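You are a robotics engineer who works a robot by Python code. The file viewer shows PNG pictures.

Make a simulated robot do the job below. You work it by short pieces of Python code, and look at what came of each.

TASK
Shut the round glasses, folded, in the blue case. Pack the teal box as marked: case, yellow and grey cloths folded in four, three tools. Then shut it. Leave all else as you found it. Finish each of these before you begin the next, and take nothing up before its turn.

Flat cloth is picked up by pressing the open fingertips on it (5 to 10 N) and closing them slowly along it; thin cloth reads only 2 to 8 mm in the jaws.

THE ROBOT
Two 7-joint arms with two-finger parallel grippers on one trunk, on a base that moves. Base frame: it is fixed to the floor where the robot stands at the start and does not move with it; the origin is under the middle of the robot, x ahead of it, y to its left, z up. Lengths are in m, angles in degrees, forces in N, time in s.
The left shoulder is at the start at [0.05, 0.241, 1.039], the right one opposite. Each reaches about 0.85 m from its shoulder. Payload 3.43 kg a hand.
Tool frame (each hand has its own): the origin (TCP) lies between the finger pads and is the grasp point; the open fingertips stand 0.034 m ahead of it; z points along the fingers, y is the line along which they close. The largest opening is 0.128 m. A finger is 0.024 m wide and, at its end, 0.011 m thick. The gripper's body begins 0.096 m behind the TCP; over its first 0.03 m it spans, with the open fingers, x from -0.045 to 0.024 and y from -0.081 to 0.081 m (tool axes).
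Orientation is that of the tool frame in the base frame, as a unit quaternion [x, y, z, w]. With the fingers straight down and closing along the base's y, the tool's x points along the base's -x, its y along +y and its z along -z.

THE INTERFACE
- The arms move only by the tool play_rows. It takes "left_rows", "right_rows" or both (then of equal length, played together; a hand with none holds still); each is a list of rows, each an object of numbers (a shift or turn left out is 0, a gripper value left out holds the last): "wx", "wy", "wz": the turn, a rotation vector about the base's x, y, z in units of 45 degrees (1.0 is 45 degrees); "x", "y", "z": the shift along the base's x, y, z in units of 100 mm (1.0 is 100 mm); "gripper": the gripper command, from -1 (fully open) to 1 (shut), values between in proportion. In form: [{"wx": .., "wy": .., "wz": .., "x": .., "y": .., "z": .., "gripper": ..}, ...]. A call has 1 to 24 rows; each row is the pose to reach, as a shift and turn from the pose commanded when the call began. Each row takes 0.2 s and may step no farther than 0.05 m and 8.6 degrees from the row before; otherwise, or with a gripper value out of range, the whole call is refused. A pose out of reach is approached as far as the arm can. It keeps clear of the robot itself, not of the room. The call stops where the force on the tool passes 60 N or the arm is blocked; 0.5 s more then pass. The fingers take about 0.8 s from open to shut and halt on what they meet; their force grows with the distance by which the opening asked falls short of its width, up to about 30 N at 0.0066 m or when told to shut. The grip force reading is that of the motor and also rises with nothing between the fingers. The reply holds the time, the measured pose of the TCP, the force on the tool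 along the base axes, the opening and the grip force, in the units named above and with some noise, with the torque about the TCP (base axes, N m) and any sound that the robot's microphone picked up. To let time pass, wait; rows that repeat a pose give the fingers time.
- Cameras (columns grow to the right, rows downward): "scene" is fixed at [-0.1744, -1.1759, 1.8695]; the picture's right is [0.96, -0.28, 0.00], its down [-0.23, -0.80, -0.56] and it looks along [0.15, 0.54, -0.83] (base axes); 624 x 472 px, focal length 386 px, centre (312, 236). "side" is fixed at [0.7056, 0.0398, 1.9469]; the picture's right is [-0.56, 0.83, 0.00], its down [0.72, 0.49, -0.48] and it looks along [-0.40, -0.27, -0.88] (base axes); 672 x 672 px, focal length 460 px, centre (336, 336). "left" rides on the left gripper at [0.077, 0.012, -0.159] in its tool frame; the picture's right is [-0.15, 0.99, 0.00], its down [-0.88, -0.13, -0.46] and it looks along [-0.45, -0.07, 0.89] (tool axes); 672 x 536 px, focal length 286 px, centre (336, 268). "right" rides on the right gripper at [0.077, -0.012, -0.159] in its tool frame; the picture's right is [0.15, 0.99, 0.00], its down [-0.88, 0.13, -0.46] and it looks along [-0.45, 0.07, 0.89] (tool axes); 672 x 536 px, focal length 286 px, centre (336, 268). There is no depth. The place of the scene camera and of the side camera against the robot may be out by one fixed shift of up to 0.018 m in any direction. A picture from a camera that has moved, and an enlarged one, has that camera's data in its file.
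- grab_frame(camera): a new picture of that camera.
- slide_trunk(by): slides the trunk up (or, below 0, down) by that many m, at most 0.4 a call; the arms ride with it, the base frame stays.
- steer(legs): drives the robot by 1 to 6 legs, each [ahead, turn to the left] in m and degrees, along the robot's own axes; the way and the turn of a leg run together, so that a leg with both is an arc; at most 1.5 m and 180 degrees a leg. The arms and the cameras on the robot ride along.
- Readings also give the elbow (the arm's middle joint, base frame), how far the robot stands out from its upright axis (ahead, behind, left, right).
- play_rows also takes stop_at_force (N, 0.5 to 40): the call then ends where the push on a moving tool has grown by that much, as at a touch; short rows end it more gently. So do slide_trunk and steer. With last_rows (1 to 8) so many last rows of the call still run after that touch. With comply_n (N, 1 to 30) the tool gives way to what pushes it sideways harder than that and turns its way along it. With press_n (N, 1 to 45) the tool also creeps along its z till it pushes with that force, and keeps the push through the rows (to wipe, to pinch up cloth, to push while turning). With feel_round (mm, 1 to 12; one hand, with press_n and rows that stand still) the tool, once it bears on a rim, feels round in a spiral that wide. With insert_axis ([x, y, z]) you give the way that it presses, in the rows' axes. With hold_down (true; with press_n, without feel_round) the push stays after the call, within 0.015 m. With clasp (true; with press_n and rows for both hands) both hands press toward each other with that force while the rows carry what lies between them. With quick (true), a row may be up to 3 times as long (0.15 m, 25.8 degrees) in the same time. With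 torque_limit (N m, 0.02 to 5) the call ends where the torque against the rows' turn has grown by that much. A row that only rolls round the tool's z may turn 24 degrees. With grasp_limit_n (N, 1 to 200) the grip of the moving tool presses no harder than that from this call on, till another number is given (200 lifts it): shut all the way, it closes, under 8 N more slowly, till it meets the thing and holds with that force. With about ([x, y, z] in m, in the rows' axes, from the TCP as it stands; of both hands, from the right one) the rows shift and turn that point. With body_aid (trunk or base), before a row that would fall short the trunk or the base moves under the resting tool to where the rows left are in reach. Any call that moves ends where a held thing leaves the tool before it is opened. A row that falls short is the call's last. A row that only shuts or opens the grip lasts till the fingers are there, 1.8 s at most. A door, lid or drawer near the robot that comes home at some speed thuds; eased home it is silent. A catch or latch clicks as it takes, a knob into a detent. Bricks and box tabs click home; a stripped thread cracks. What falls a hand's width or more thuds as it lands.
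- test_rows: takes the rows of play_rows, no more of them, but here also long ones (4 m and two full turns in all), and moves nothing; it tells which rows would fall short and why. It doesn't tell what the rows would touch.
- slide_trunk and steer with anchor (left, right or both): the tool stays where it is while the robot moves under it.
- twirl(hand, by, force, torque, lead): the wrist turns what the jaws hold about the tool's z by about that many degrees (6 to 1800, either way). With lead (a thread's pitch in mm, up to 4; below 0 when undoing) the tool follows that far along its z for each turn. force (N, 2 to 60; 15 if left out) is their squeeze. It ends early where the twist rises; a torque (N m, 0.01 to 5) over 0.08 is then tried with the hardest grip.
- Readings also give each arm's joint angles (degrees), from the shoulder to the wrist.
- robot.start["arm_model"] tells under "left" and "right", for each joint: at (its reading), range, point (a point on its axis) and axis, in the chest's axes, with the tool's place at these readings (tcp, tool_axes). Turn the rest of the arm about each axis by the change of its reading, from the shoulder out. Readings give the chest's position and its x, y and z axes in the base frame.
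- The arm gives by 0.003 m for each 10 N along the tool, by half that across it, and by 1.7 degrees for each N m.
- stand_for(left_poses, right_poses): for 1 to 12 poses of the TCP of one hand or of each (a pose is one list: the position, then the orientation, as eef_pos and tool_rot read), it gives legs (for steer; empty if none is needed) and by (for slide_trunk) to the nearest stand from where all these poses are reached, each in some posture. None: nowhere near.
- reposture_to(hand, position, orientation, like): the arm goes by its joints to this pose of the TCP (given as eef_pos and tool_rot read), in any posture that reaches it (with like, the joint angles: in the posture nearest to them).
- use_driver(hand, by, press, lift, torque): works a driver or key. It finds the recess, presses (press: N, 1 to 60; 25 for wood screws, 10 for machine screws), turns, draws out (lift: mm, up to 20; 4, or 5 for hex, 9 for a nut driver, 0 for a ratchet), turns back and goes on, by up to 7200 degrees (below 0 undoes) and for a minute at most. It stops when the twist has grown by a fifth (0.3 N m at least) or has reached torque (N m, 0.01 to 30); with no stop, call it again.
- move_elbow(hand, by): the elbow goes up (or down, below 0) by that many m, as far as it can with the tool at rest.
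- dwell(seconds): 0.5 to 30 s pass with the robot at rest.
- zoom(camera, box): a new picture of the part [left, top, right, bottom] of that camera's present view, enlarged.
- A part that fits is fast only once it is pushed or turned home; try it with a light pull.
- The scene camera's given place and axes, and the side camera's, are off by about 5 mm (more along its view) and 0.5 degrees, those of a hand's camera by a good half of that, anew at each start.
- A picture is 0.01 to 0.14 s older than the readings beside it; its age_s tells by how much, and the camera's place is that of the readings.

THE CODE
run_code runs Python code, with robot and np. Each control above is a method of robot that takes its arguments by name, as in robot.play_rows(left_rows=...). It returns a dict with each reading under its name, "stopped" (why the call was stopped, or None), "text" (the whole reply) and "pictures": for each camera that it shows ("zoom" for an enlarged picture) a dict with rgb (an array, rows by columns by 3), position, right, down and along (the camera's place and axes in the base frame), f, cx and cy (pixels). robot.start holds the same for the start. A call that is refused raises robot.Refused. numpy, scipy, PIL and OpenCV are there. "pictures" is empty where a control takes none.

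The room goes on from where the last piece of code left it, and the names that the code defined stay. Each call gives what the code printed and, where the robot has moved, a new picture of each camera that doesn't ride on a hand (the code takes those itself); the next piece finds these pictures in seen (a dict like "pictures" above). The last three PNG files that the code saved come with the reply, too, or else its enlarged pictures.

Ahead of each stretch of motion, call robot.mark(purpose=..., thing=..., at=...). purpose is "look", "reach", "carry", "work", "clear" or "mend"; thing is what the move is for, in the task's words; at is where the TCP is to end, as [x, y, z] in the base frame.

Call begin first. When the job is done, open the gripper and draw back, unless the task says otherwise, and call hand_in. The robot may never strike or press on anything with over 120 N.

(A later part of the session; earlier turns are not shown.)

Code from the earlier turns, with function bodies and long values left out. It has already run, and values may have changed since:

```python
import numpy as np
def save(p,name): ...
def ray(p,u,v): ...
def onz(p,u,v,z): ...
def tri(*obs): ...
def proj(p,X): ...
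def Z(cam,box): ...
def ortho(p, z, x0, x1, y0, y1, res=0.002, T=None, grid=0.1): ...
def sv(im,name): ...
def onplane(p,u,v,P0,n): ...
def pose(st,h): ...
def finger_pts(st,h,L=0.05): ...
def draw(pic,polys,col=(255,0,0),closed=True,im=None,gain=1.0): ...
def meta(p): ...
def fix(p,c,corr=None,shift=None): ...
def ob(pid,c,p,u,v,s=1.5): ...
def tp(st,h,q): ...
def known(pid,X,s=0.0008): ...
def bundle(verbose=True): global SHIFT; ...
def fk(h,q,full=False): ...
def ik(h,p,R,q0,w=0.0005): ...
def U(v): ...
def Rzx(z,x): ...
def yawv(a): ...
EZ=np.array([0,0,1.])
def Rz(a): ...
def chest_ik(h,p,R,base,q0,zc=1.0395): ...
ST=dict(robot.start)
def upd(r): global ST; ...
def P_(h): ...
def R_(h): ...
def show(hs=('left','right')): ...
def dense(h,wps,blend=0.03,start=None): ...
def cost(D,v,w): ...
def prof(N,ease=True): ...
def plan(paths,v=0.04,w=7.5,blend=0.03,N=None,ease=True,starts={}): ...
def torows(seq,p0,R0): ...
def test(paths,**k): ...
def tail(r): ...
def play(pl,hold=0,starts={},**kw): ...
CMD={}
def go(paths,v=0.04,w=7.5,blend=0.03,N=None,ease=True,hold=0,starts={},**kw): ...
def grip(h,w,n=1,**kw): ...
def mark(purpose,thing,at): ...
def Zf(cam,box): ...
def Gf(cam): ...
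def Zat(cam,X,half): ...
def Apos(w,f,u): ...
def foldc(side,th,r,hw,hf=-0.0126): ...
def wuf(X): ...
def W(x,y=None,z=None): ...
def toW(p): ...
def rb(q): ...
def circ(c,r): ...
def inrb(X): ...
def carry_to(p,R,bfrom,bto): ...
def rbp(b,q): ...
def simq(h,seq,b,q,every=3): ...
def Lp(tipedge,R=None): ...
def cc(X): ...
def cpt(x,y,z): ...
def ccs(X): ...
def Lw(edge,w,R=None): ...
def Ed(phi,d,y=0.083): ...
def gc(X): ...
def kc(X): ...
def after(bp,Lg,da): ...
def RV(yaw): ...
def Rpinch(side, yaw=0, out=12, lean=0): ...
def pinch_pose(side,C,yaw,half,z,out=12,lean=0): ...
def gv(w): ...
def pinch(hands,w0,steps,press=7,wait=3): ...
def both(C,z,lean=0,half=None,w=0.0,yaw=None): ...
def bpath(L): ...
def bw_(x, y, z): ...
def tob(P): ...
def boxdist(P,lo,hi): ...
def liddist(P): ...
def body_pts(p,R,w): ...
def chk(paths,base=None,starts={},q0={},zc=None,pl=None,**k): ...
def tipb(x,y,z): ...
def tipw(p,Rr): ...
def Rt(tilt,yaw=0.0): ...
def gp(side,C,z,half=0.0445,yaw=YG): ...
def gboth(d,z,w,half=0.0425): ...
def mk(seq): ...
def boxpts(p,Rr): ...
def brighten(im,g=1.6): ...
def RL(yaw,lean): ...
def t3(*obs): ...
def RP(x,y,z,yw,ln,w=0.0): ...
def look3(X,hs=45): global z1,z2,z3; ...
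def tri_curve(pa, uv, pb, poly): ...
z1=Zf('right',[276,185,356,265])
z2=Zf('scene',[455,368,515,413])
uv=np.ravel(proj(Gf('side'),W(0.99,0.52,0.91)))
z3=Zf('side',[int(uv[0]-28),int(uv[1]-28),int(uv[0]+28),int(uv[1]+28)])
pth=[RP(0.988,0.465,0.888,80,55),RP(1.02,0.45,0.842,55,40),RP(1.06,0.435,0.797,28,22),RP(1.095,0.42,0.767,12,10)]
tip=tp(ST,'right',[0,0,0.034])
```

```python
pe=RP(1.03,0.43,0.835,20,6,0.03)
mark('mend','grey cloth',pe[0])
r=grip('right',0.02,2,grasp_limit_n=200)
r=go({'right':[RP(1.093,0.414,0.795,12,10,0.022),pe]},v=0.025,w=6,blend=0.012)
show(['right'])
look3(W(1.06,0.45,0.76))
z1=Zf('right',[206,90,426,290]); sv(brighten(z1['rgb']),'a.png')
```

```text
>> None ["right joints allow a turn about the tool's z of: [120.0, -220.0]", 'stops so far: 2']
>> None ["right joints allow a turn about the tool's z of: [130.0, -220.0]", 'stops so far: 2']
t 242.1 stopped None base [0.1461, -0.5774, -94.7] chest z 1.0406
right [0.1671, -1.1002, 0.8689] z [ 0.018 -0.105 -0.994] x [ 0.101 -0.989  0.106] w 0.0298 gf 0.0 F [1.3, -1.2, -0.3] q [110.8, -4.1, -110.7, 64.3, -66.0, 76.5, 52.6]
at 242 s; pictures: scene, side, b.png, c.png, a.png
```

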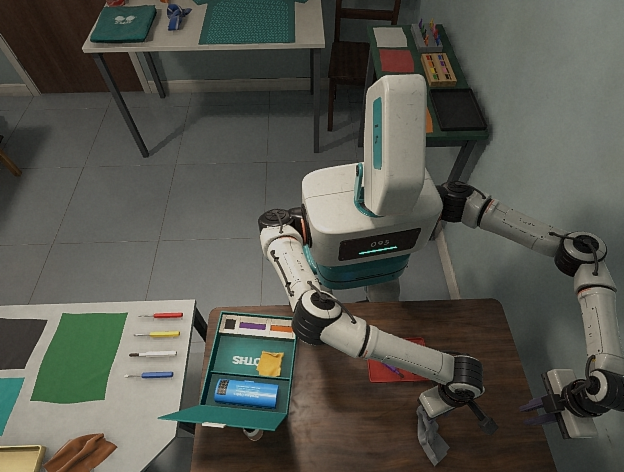

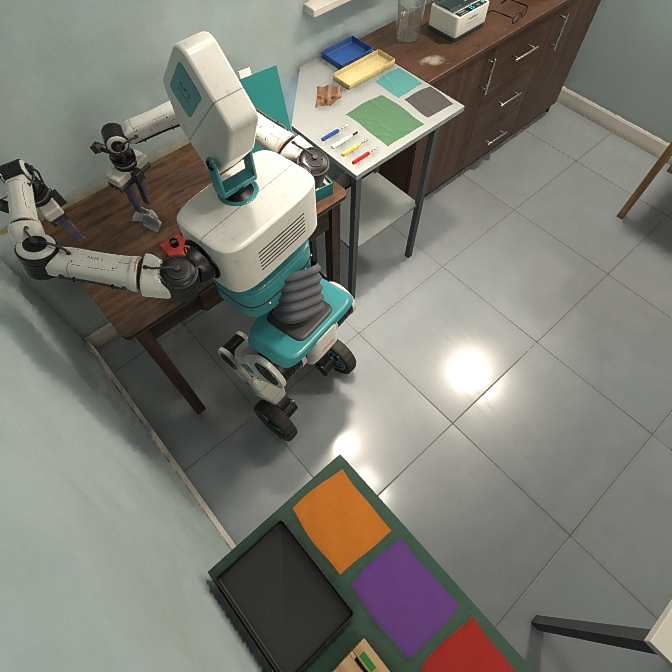

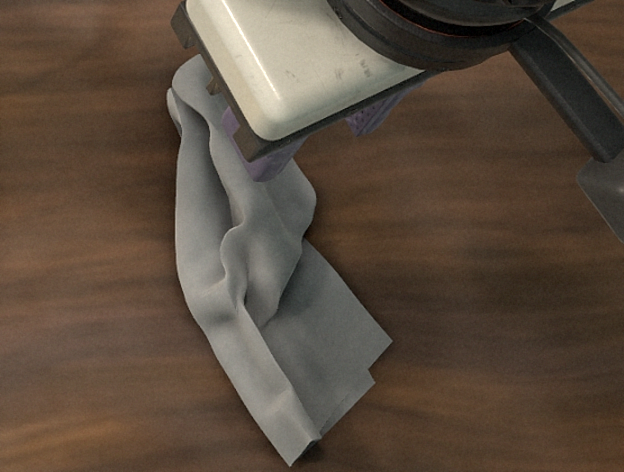

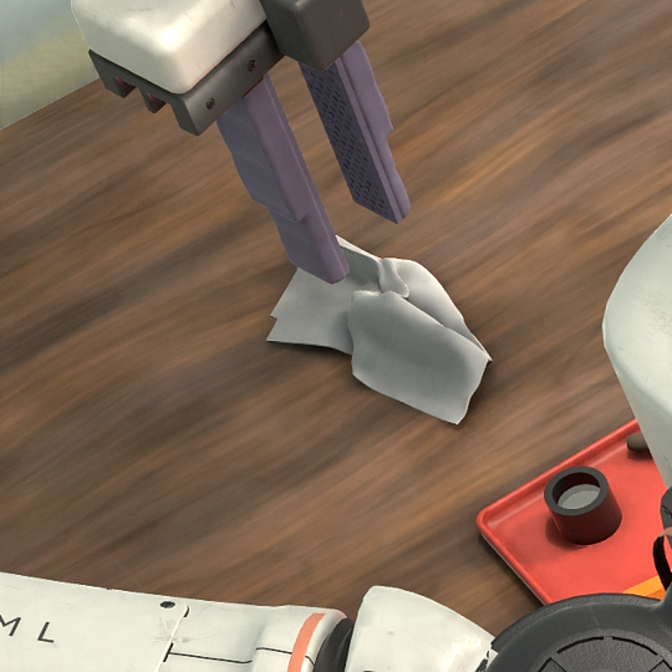

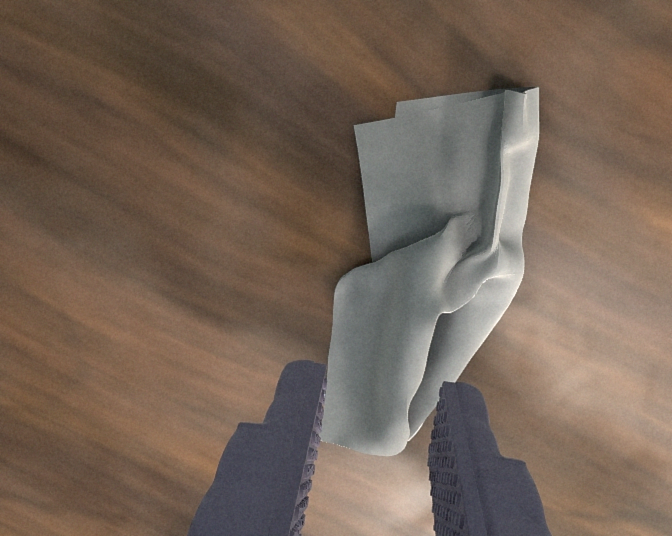

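```python
za=Zf('right',[326,145,396,215]); sv(brighten(za['rgb'],1.7),'a.png')
zb=Zf('scene',[410,402,460,468]); sv(brighten(zb['rgb'],2.0),'b.png')
zc=Zf('side',[126,200,166,240]); sv(brighten(zc['rgb'],1.7),'c.png')
def tW(*obs):
    X,e=tri(*obs); return np.round(toW(X),4),np.round(e,4)
print('U+',tW((z1,354,125),(z2,392,341),(z3,266,340)))
print('U-',tW((z1,396,102),(z2,375,381),(z3,270,315)))
print('crease end',tW((z1,539,87),(z2,291,466),(z3,337,236)))
print('L+',tW((z1,321,440),(z3,458,424)))
print('side kink',tW((z1,336,288),(z2,316,200),(z3,351,372)))
```

```text
U+ (array([1.0937, 0.473 , 0.7514]), array([0.0006, 0.0005, 0.0002]))
U- (array([1.1066, 0.4638, 0.751 ]), array([0.0005, 0.0005, 0.0002]))
crease end (array([1.1318, 0.4218, 0.7524]), array([0.0027, 0.0042, 0.0068]))
L+ (array([0.9881, 0.4335, 0.7542]), array([0.0003, 0.0003]))
side kink (array([1.0447, 0.454 , 0.7566]), array([0.002 , 0.0019, 0.0007]))
at 242 s; pictures: a.png, b.png, c.png
```

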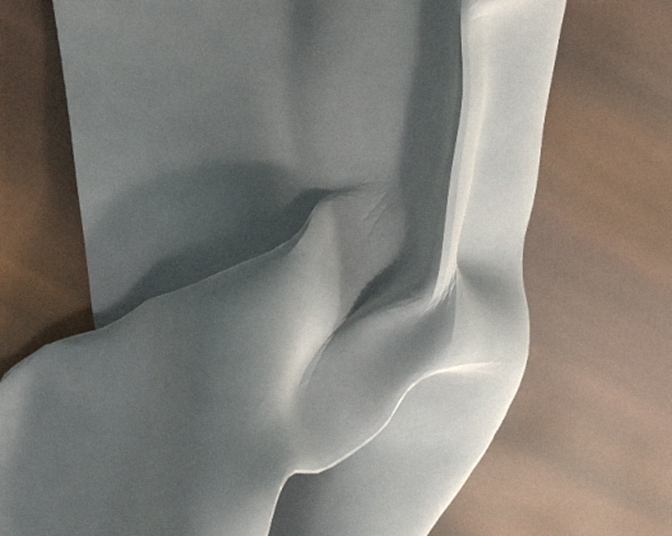

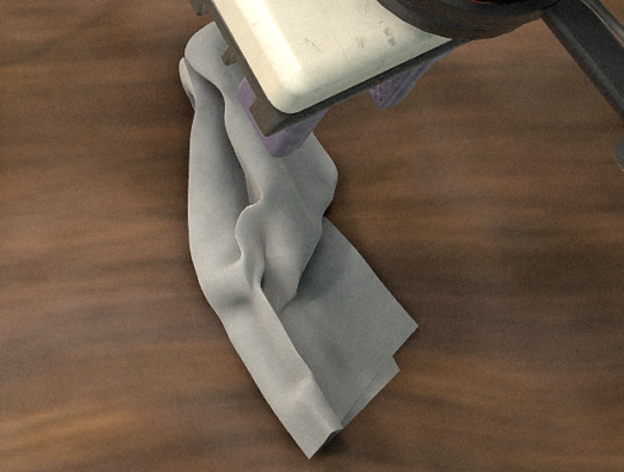

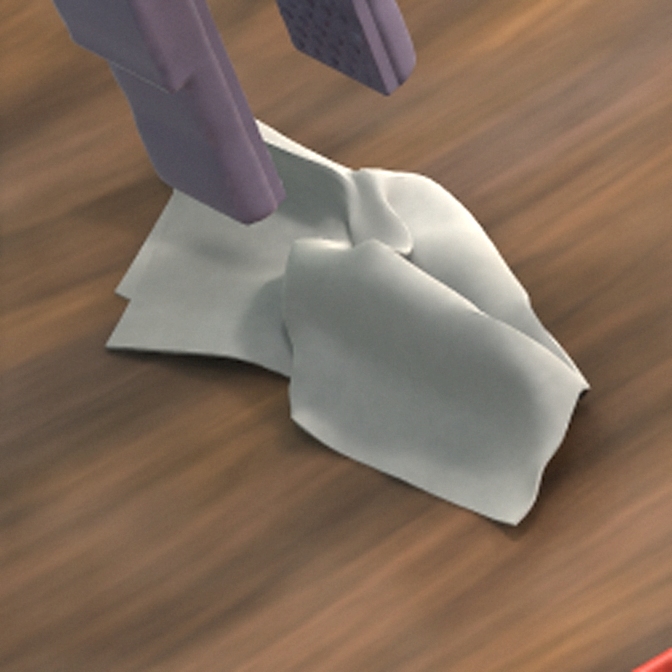

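```python
Up=np.array([1.0937,0.473]); e2=toW(onz(z1,371,255,0.753))[:2]; ed=(e2-Up)/np.linalg.norm(e2-Up); print(e2,ed,np.linalg.norm(e2-Up))
inw=np.array([-ed[1],ed[0]]); print(inw)
yaw_e=np.degrees(np.arctan2(-ed[1],-ed[0])); print(yaw_e)
cp=Up+0.0215*ed+0.000*inw
Rc=Rt(-5,yaw_e)
pc1=tipw(W(cp[0]-0.002,cp[1]+0.006,0.79),Rc); pc2=tipw(W(cp[0],cp[1],0.758),Rc)
paths={'left':[(tipw(W(1.06,0.54,0.825),Rt(0,15)),Rt(0,15),0.021),(pc1,Rc,0.021),(pc2,Rc,0.021)],
       'right':[RP(1.0,0.32,0.86,45,12,0.028),RP(0.985,0.255,0.86,75,18,0.028)]}
chk(paths)
pl=plan(paths,v=0.03,w=6)
print([round(np.linalg.norm(boxpts(a_[0],a_[1])[:,None]-boxpts(b_[0],b_[1])[None],axis=2).min(),3) for a_,b_ in zip(pl['left'],pl['right'])])
```

```text
[1.0585 0.4484] [-0.8204 -0.5718] 0.0429429617050754
[ 0.5718 -0.8204]
34.87499272563196
left {'wall': 0.09, 'back': 0.128, 'lid': 0.319, 'box': 0.328, 'lim': 12.004, 'err': 0.0} joint 7 end q [  98.    7. -111.   54.  -73.   84.  160.] elbow [0.84 0.59 1.08]
right {'wall': 0.397, 'back': 0.193, 'lid': 0.102, 'box': 0.19, 'lim': 22.882, 'err': 0.0} joint 2 end q [ 115.   43. -106.  111.  -72.   67.   -1.] elbow [ 0.86 -0.11  1.14]
[np.float64(0.104), np.float64(0.096), np.float64(0.093), np.float64(0.096), np.float64(0.1), np.float64(0.109), np.float64(0.11), np.float64(0.11), np.float64(0.12), np.float64(0.122), np.float64(0.123)]
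at 242 s; pictures: none, as the robot has not moved
```

```python
print(tW((z1,371,255),(z2,305,241)), np.round(toW(onz(z2,305,241,0.753)),4), np.round(toW(onz(z3,345,352,0.753)),4))
yaw_e=33.5; ed=-np.array([np.cos(np.radians(yaw_e)),np.sin(np.radians(yaw_e))]); inw=np.array([-ed[1],ed[0]])
cp=Up+0.0215*ed
Rc=Rt(-5,yaw_e)
pc1=tipw(W(cp[0]-0.002,cp[1]+0.006,0.79),Rc); pc2=tipw(W(cp[0],cp[1],0.759),Rc)
paths['left']=[(tipw(W(1.06,0.54,0.825),Rt(0,15)),Rt(0,15),0.021),(pc1,Rc,0.021),(pc2,Rc,0.021)]
mark('mend','grey cloth',pc2)
r=go(paths,v=0.028,w=6,blend=0.015,grasp_limit_n=200)
show(['left','right'])
print(np.round(toW(tp(ST,'left',[0,0,0.034])),4),cp)
zl=Zf('left',[276,180,396,300]); sv(brighten(zl['rgb'],1.5),'a.png')
zb=Zf('scene',[410,402,470,468]); sv(brighten(zb['rgb'],2.0),'b.png')
zc=Zf('side',[116,195,166,245]); sv(brighten(zc['rgb'],1.7),'c.png')
```

```text
(array([1.0587, 0.4483, 0.7478]), array([0.0006, 0.0006])) [1.0598 0.4469 0.753 ] [1.0616 0.4497 0.753 ]
>> None ["left joints allow a turn about the tool's z of: [330.0, -10.0]", "right joints allow a turn about the tool's z of: [190.0, -170.0]", 'stops so far: 2']
t 244.7 stopped None base [0.1461, -0.5774, -94.7] chest z 1.0405
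left [0.1844, -1.1562, 0.793] z [ 0.084  0.031 -0.996] x [0.938 0.336 0.089] w 0.0211 gf 0.0 F [-0.8, -0.9, 1.3] q [98.0, 6.5, -110.1, 54.3, -73.9, 84.2, 159.4]
right [0.0007, -1.0119, 0.8919] z [ 0.267 -0.151 -0.952] x [ 0.833 -0.46   0.307] w 0.0298 gf 0.0 F [0.6, -0.2, 1.4] q [116.1, 43.3, -107.5, 111.3, -71.8, 66.4, -1.6]
[1.0755 0.4611 0.7591] [1.0758 0.4611]
at 245 s; pictures: scene, side, a.png, b.png, c.png
```

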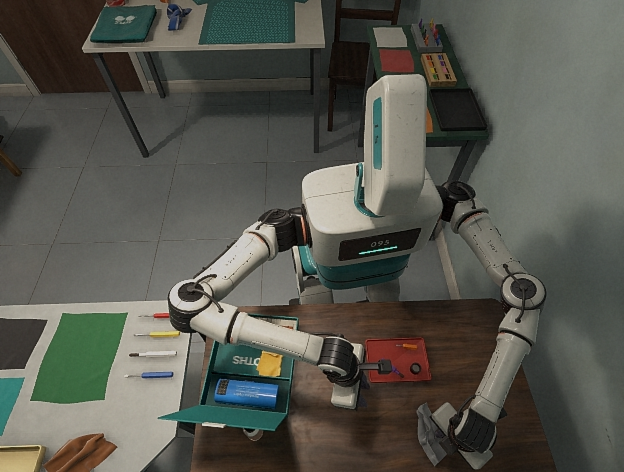

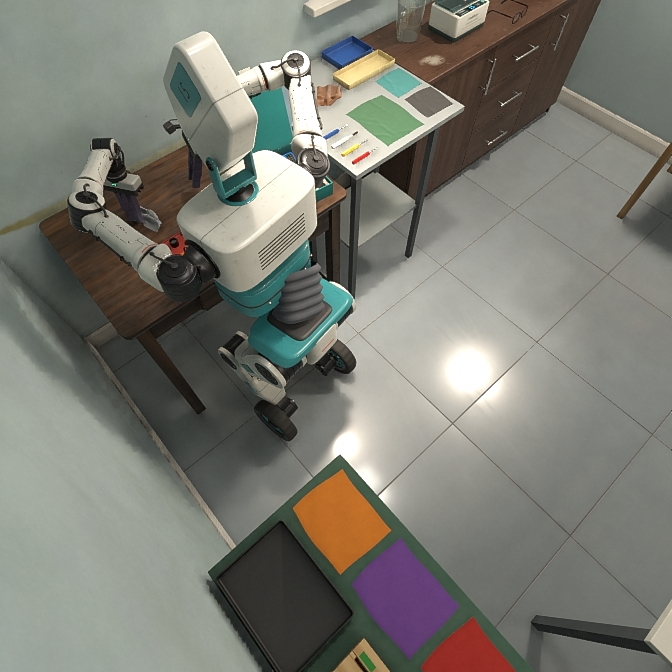

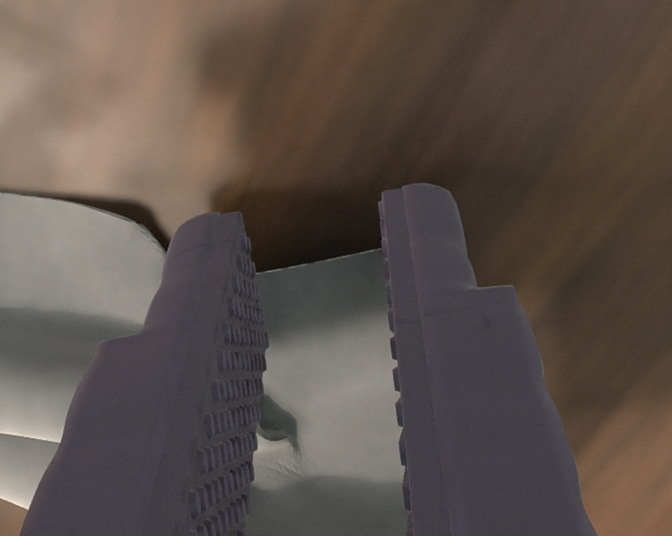

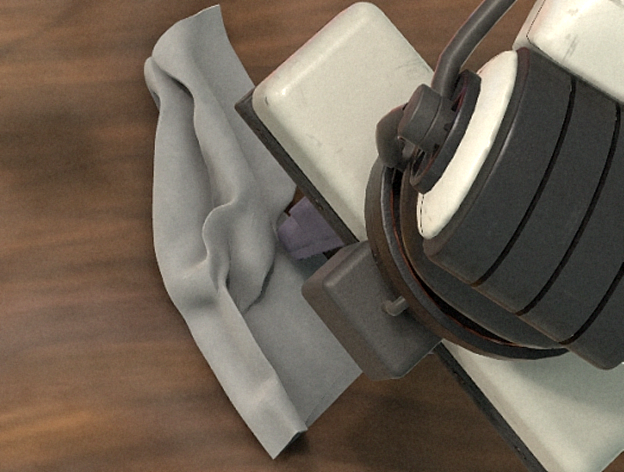

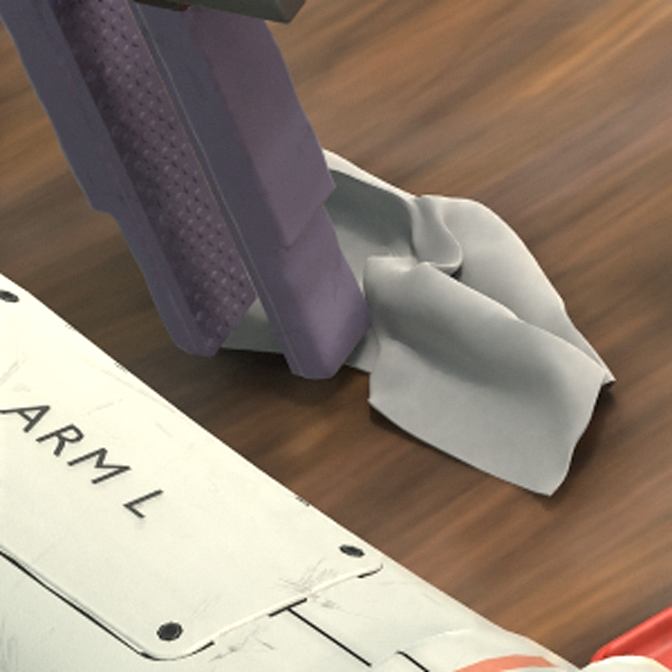

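```python
tipL=tp(ST,'left',[0,0,0.034])
for uv in [(257,271),(380,249)]:
    X=onz(zl,*uv,0.751); d=toW(X)[:2]-toW(tipL)[:2]; print(np.round(toW(X),4),'along',round(d@ed,4),'inward',round(d@inw,4))
```

```text
[1.0674 0.453  0.751 ] along 0.0113 inward 0.0023
[1.0845 0.4655 0.751 ] along -0.0098 inward 0.0013
at 245 s; pictures: none, as the robot has not moved
```

```python
cp2=cp+0.0025*inw
pc3=tipw(W(cp2[0],cp2[1],0.7545),Rc)
mark('mend','grey cloth',pc3)
r=go({'left':[(pc3,Rc,0.021)]},v=0.01,w=5,ease=False)
r=pinch(['left'],0.021,[0.014,0.0],press=7)
show(['left']); print(np.round(toW(tp(ST,'left',[0,0,0.034])),4))
zl=Zf('left',[276,180,396,300]); sv(brighten(zl['rgb'],1.5),'a.png')
zb=Zf('scene',[410,402,470,468]); sv(brighten(zb['rgb'],2.0),'b.png')
zc=Zf('side',[116,195,166,245]); sv(brighten(zc['rgb'],1.7),'c.png')
```

```text
>> None ["left joints allow a turn about the tool's z of: [330.0, -10.0]", 'stops so far: 2']
["left joints allow a turn about the tool's z of: [330.0, -10.0]", 'stops so far: 2']
t 247.6 stopped None base [0.1461, -0.5774, -94.7] chest z 1.0405
left [0.1818, -1.1576, 0.7855] z [ 0.077  0.025 -0.997] x [0.941 0.329 0.081] w 0.0016 gf 30.1 F [0.6, 1.0, 8.2] q [97.1, 6.2, -110.2, 53.8, -74.3, 83.2, 158.8]
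[1.0778 0.4588 0.7516]
at 248 s; pictures: scene, side, a.png, b.png, c.png
```

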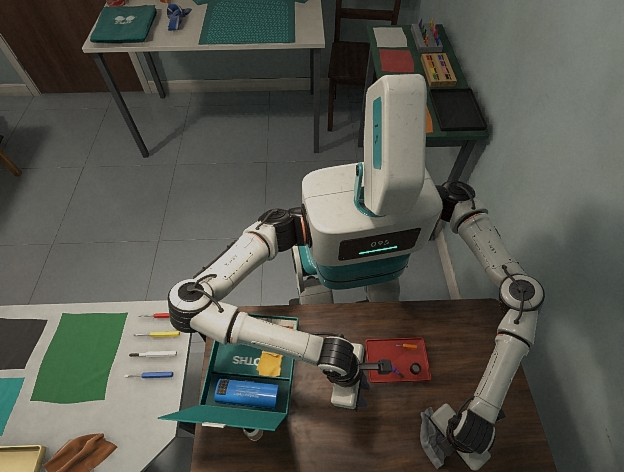

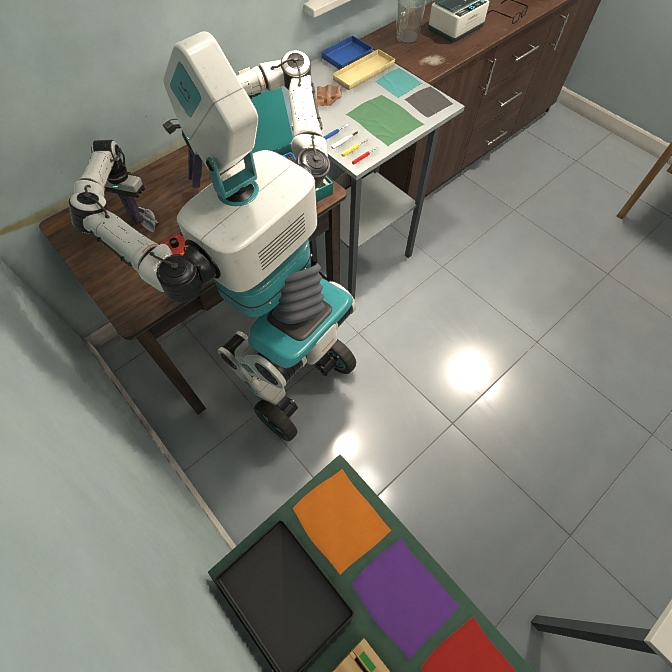

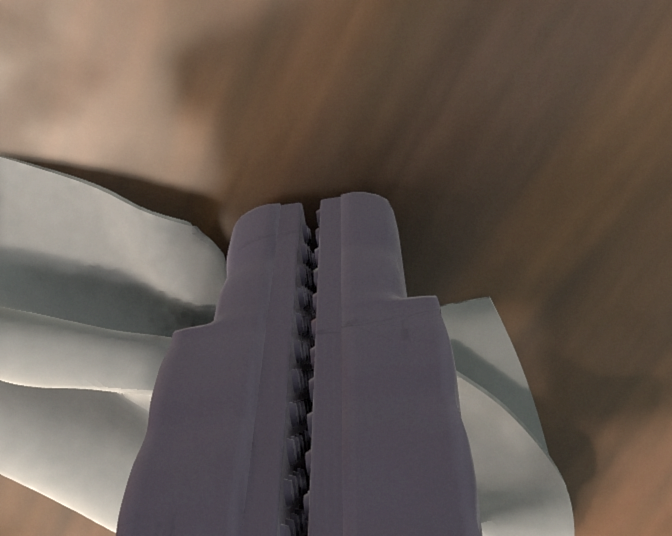

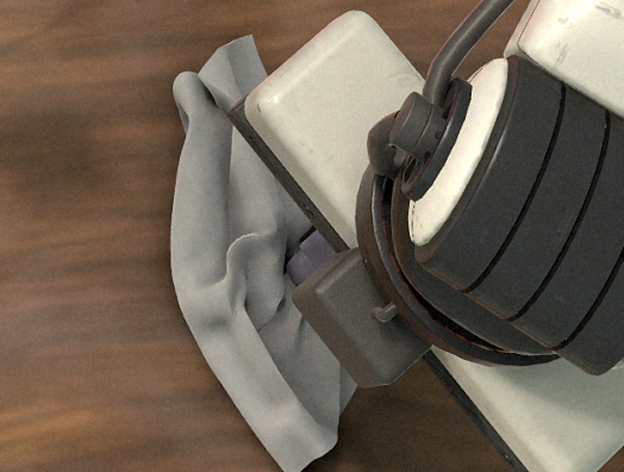

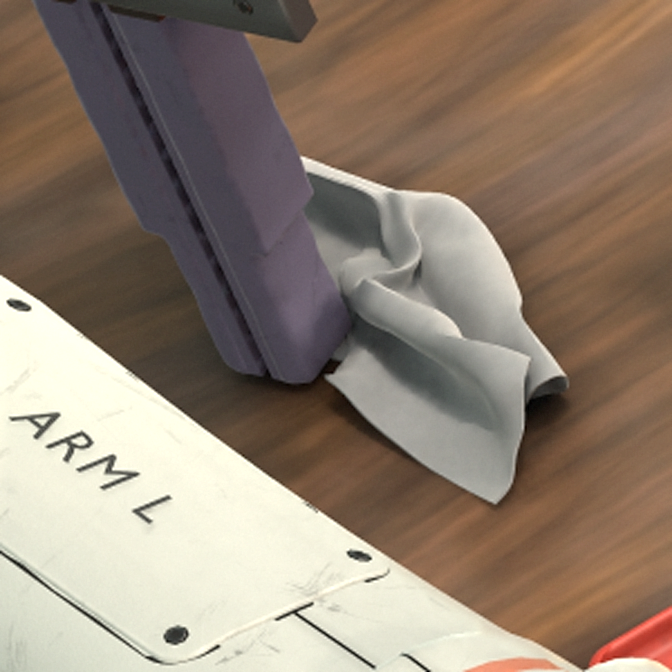

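```python
CMD['left']=(P_('left')+0.002*Rc.apply([0,0,1]),Rc)
pth=[(tipw(W(1.068,0.452,0.82),Rt(-4,28)),Rt(-4,28),0.0),(tipw(W(1.025,0.44,0.94),Rt(0,5)),Rt(0,5),0.0)]
chk({'left':pth})
mark('mend','grey cloth',pth[-1][0])
r=go({'left':pth},v=0.025,w=6)
show(['left']); tipL=tp(ST,'left',[0,0,0.034]); print(np.round(toW(tipL),4))
look3(tipL-0.08*EZ,50)
z1=Zf('right',[236,0,536,260]); sv(brighten(z1['rgb'],1.4),'a.png')
```

```text
left {'wall': 0.195, 'back': 0.13, 'lid': 0.316, 'box': 0.331, 'lim': 14.09, 'err': 0.0} joint 7 end q [115.  15. -99.  69. -67.  97. 139.] elbow [0.8  0.63 1.17]
>> None ["left joints allow a turn about the tool's z of: [310.0, -50.0]", 'stops so far: 2']
t 249.8 stopped None base [0.1461, -0.5774, -94.7] chest z 1.0405
left [0.1798, -1.1006, 0.9703] z [ 0.006 -0.002 -1.   ] x [ 0.988 -0.154  0.006] w 0.0013 gf 30.1 F [0.3, -1.1, -0.3] q [114.5, 14.9, -98.5, 69.4, -67.4, 96.7, 139.8]
[1.0244 0.4409 0.9363]
at 252 s; pictures: scene, side, b.png, c.png, a.png
```

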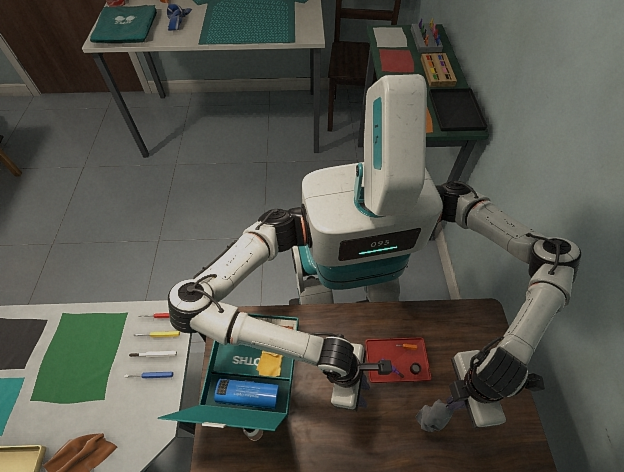

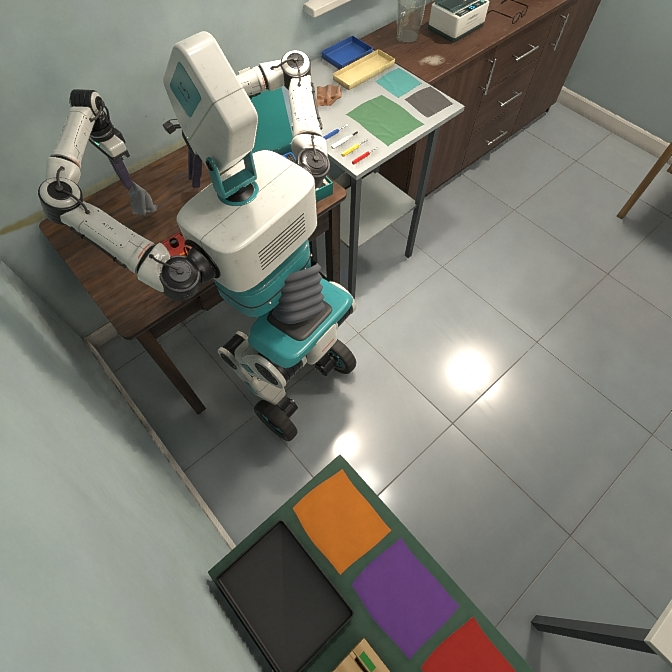

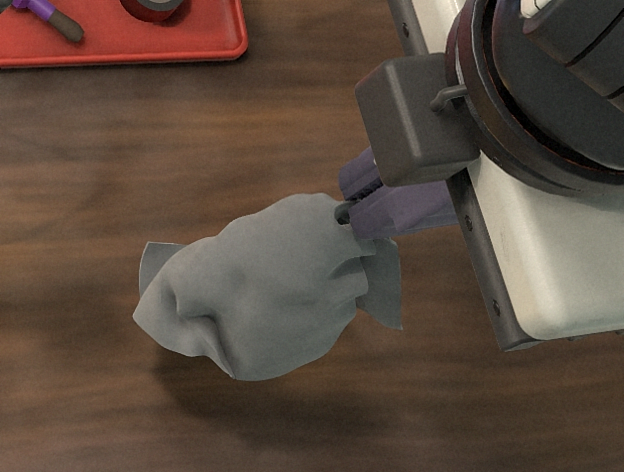

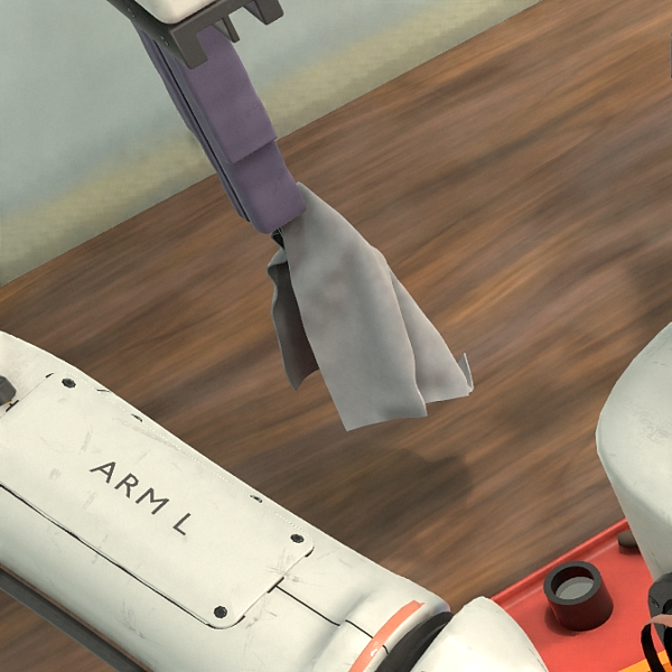

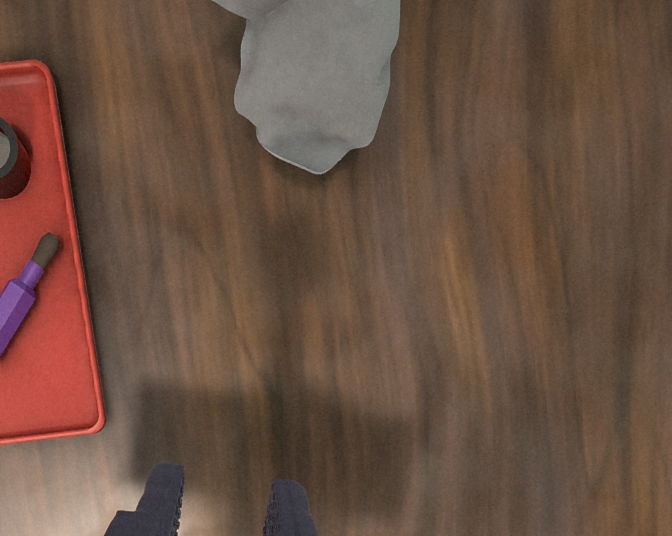

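```python
print('B',tW((z2,403,330),(z3,297,389)))
print('C',tW((z2,148,242),(z3,466,353)), tW((z2,134,317),(z3,466,353)), tW((z2,134,317),(z1,322,173)), tW((z2,148,242),(z3,427,416)))
for zz in (0.79,0.80,0.81,0.82,0.83,0.84):
    X=onz(z3,346,431,zz); print(zz,np.round(toW(X),3),np.round(np.linalg.norm(X-tipL),3),np.round(np.ravel(proj(z2,X))))
pr=Gf('right'); sv(brighten(pr['rgb'],1.3),'a.png')
zl=Zf('left',[216,120,456,340]); sv(brighten(zl['rgb'],1.5),'b.png')
```

```text
B (array([1.0513, 0.4713, 0.8239]), array([0.0069, 0.0069]))
C (array([1.018 , 0.387 , 0.8173]), array([0.0035, 0.0035])) (array([1.0426, 0.3813, 0.7949]), array([0.0032, 0.0032])) (array([1.0425, 0.3766, 0.809 ]), array([0.0018, 0.0018])) (array([1.0176, 0.4057, 0.7895]), array([0.0157, 0.0157]))
0.79 [1.044 0.455 0.79 ] 0.148 [316. 317.]
0.8 [1.033 0.457 0.8  ] 0.137 [322. 284.]
0.81 [1.022 0.459 0.81 ] 0.128 [327. 251.]
0.82 [1.011 0.461 0.82 ] 0.119 [333. 218.]
0.83 [1.    0.463 0.83 ] 0.111 [339. 185.]
0.84 [0.989 0.465 0.84 ] 0.105 [344. 151.]
at 256 s; pictures: a.png, b.png
```

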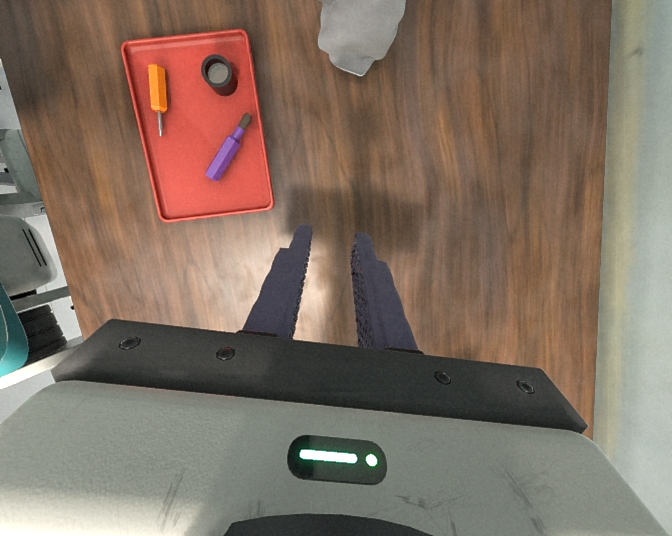

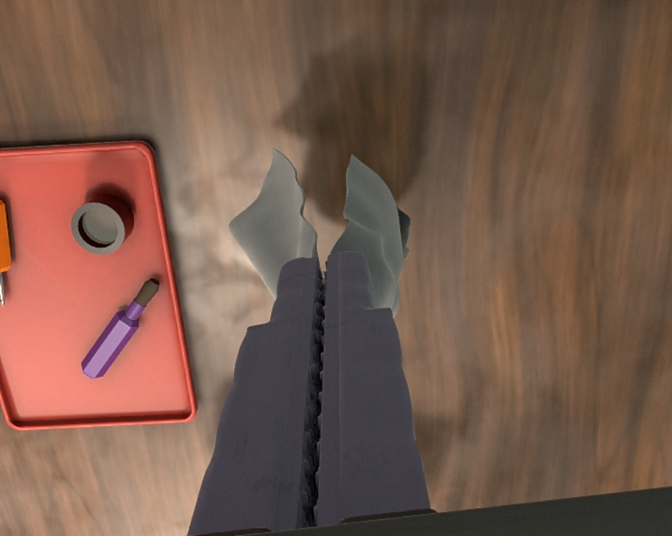

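```python
TY=-40; tv=np.array([np.cos(np.radians(TY)),np.sin(np.radians(TY))]); E=np.array([0.997,0.497])
def LP(d,z,ln,w=0.0): q=E+d*tv; return RP(q[0],q[1],z,TY,ln,w)
turn=[RP(1.09,0.43,0.94,30,15),LP(0.195,0.935,35)]
lay=[LP(0.185,0.905,35),LP(0.12,0.875,35),LP(0.055,0.82,35),LP(0.0,0.775,35)]
chk({'left':turn}); chk({'left':turn+lay})
pl=plan({'left':turn+lay},v=0.03,w=7)
B_=boxpts(P_('right'),R_('right'))
print([round(float(np.linalg.norm(boxpts(a_[0],a_[1])[:,None]-B_[None],axis=2).min()),3) for a_ in pl['left']])
```

```text
left {'wall': 0.161, 'back': 0.137, 'lid': 0.267, 'box': 0.362, 'lim': 17.716, 'err': 0.0} joint 6 end q [102.  21. -88.  75. -84.  64.   6.] elbow [0.81 0.67 1.1 ]
left {'wall': 0.02, 'back': 0.143, 'lid': 0.267, 'box': 0.362, 'lim': 17.717, 'err': 0.0} joint 6 end q [  89.   59.  -98.  117. -101.   48.   12.] elbow [0.67 0.81 1.04]
[0.107, 0.103, 0.1, 0.096, 0.094, 0.093, 0.092, 0.08, 0.069, 0.058, 0.049, 0.042, 0.04, 0.044, 0.053, 0.064, 0.077, 0.077, 0.077, 0.082, 0.096, 0.117, 0.142, 0.164, 0.177, 0.194, 0.21, 0.219]
at 256 s; pictures: none, as the robot has not moved
```

```python
show(['left','right'])
Rback=[RP(0.955,0.205,0.87,75,14,0.028)]
chk({'right':Rback})
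for TY,E,le in [(-40,(1.005,0.485),20),(-32,(1.005,0.48),24),(-45,(1.01,0.49),18),(-36,(1.01,0.475),22)]:
    E=np.array(E); tv=np.array([np.cos(np.radians(TY)),np.sin(np.radians(TY))])
    turn=[RP(1.09,0.43,0.94,30,12),LP(0.195,0.935,32)]
    lay=[LP(0.185,0.905,32),LP(0.12,0.875,30),LP(0.055,0.82,(30+le)/2),LP(0.0,0.775,le)]
    print(TY,E,le); chk({'left':turn+lay})
    pl=plan({'left':turn,'right':Rback},v=0.03,w=7)
    print(min([round(float(np.linalg.norm(boxpts(a_[0],a_[1])[:,None]-boxpts(b_[0],b_[1])[None],axis=2).min()),3) for a_,b_ in zip(pl['left'],pl['right'])]))
```

```text
t 249.8 stopped None base [0.1461, -0.5774, -94.7] chest z 1.0405
left [0.1798, -1.1006, 0.9703] z [ 0.006 -0.002 -1.   ] x [ 0.988 -0.154  0.006] w 0.0013 gf 30.1 F [0.3, -1.1, -0.3] q [114.5, 14.9, -98.5, 69.4, -67.4, 96.7, 139.8]
right [0.0002, -1.0125, 0.8922] z [ 0.267 -0.151 -0.952] x [ 0.833 -0.461  0.307] w 0.0298 gf 0.0 F [1.1, -0.2, 0.6] q [116.1, 43.2, -107.5, 111.2, -71.7, 66.5, -1.6]
right {'wall': 0.615, 'back': 0.251, 'lid': 0.079, 'box': 0.189, 'lim': 26.195, 'err': 0.0} joint 4 end q [ 120.   50. -108.  118.  -70.   73.   -2.] elbow [ 0.83 -0.14  1.14]
-40 [1.005 0.485] 20
left {'wall': 0.062, 'back': 0.131, 'lid': 0.262, 'box': 0.353, 'lim': 17.537, 'err': 0.0} joint 6 end q [ 95.  45. -98. 106. -92.  65.  13.] elbow [0.73 0.77 1.06]
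0.073
-32 [1.005 0.48 ] 24
left {'wall': 0.056, 'back': 0.129, 'lid': 0.267, 'box': 0.356, 'lim': 17.537, 'err': 0.0} joint 6 end q [  96.   46. -101.  111.  -99.   61.   27.] elbow [0.73 0.77 1.06]
0.08
-45 [1.01 0.49] 18
left {'wall': 0.067, 'back': 0.131, 'lid': 0.261, 'box': 0.353, 'lim': 17.54, 'err': 0.0} joint 6 end q [ 94.  43. -97. 102. -89.  68.   4.] elbow [0.74 0.76 1.05]
0.07
-36 [1.01  0.475] 22
left {'wall': 0.065, 'back': 0.127, 'lid': 0.26, 'box': 0.35, 'lim': 17.54, 'err': 0.0} joint 6 end q [ 95.  44. -99. 107. -95.  63.  20.] elbow [0.74 0.76 1.06]
0.076
at 256 s; pictures: none, as the robot has not moved
```

```python
TY=-42; E=np.array([1.005,0.487]); le=20; tv=np.array([np.cos(np.radians(TY)),np.sin(np.radians(TY))])
turn=[RP(1.09,0.43,0.94,30,12),LP(0.195,0.935,32)]
paths={'left':turn,'right':Rback}
chk(paths)
mark('mend','grey cloth',turn[-1][0])
r=go(paths,v=0.03,w=7.5)
show(['left','right']); tipL=tp(ST,'left',[0,0,0.034]); print(np.round(toW(tipL),4),np.round(toW(ST['left_elbow']),3))
look3(tipL-0.08*EZ,50)
z1=Zf('left',[216,150,456,370]); sv(brighten(z1['rgb'],1.5),'a.png')
```

```text
left {'wall': 0.187, 'back': 0.125, 'lid': 0.262, 'box': 0.36, 'lim': 17.54, 'err': 0.0} joint 6 end q [102.  16. -87.  68. -82.  68.   2.] elbow [0.82 0.64 1.11]
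right {'wall': 0.593, 'back': 0.235, 'lid': 0.079, 'box': 0.189, 'lim': 26.194, 'err': 0.0} joint 4 end q [ 120.   50. -108.  118.  -70.   73.   -2.] elbow [ 0.83 -0.14  1.14]
>> None ["left joints allow a turn about the tool's z of: [170.0, -170.0]", "right joints allow a turn about the tool's z of: [190.0, -170.0]", 'stops so far: 2']
t 260.7 stopped None base [0.1461, -0.5774, -94.7] chest z 1.0405
left [0.0826, -1.1925, 0.9632] z [-0.438 -0.295 -0.849] x [-0.703 -0.476  0.529] w 0.0016 gf 29.7 F [-0.8, 1.8, -1.2] q [101.7, 15.5, -85.8, 67.5, -83.3, 69.1, 2.2]
right [-0.0389, -0.972, 0.9027] z [ 0.207 -0.121 -0.971] x [ 0.849 -0.471  0.239] w 0.0298 gf 0.1 F [2.0, -1.6, 0.0] q [119.9, 50.6, -107.2, 118.3, -70.6, 73.1, -1.3]
[1.1504 0.3566 0.9343] [0.818 0.641 1.104]
at 263 s; pictures: scene, side, b.png, c.png, a.png
```

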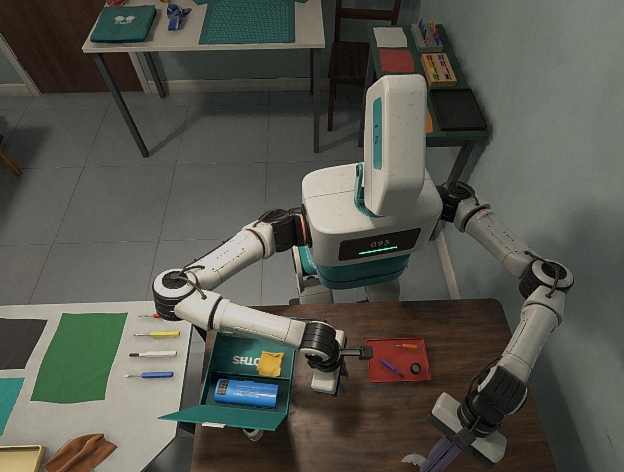

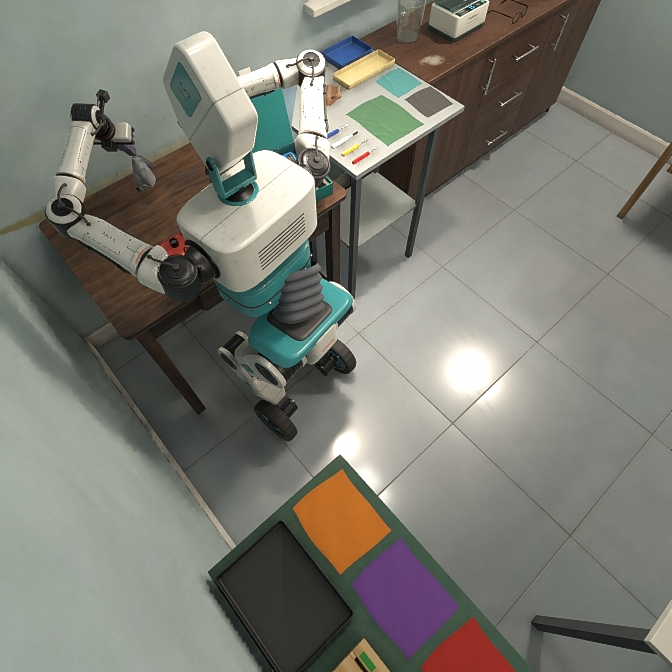

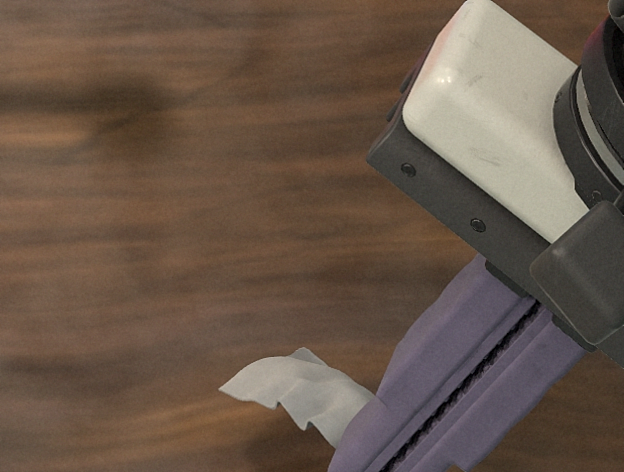

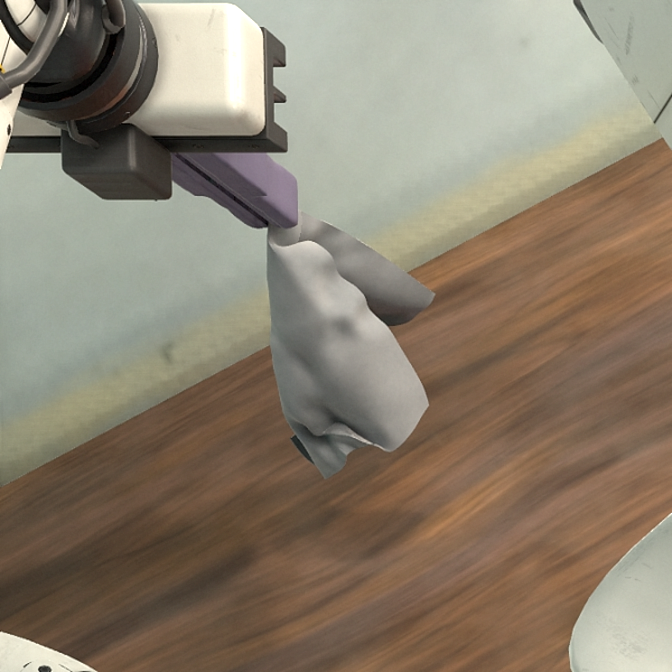

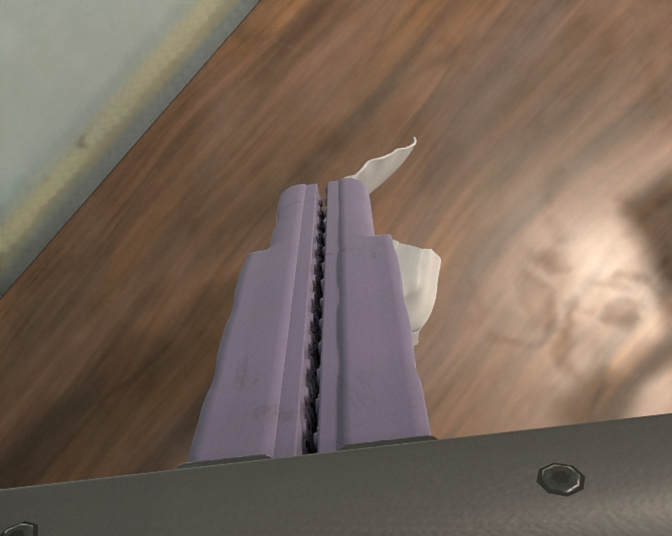

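```python
lay=[LP(0.185,0.897,32),LP(0.125,0.865,30),LP(0.06,0.815,25),LP(0.0,0.772,le)]
chk({'left':lay})
mark('mend','grey cloth',lay[-1][0])
r=go({'left':lay},v=0.018,w=6,blend=0.015)
show(['left']); tipL=tp(ST,'left',[0,0,0.034]); print(np.round(toW(tipL),4),np.round(toW(ST['left_elbow']),3))
look3(W(1.06,0.44,0.76),45)
z1=Zf('left',[206,60,486,290]); sv(brighten(z1['rgb'],1.5),'a.png')
```

```text
left {'wall': 0.06, 'back': 0.129, 'lid': 0.272, 'box': 0.347, 'lim': 38.688, 'err': 0.0} joint 4 end q [ 93.  45. -96. 105. -93.  66.  10.] elbow [0.73 0.77 1.05]
>> None ["left joints allow a turn about the tool's z of: [180.0, -160.0]", 'stops so far: 2']
t 267.1 stopped None base [0.1461, -0.5774, -94.7] chest z 1.0397
left [0.2392, -1.0859, 0.8039] z [-0.284 -0.191 -0.94 ] x [-0.78  -0.524  0.342] w 0.0016 gf 30.1 F [-1.2, -0.4, -1.8] q [93.4, 44.7, -96.9, 105.5, -92.3, 65.2, 10.1]
[1.0044 0.487  0.772 ] [0.733 0.769 1.051]
at 267 s; pictures: scene, side, b.png, c.png, a.png
```

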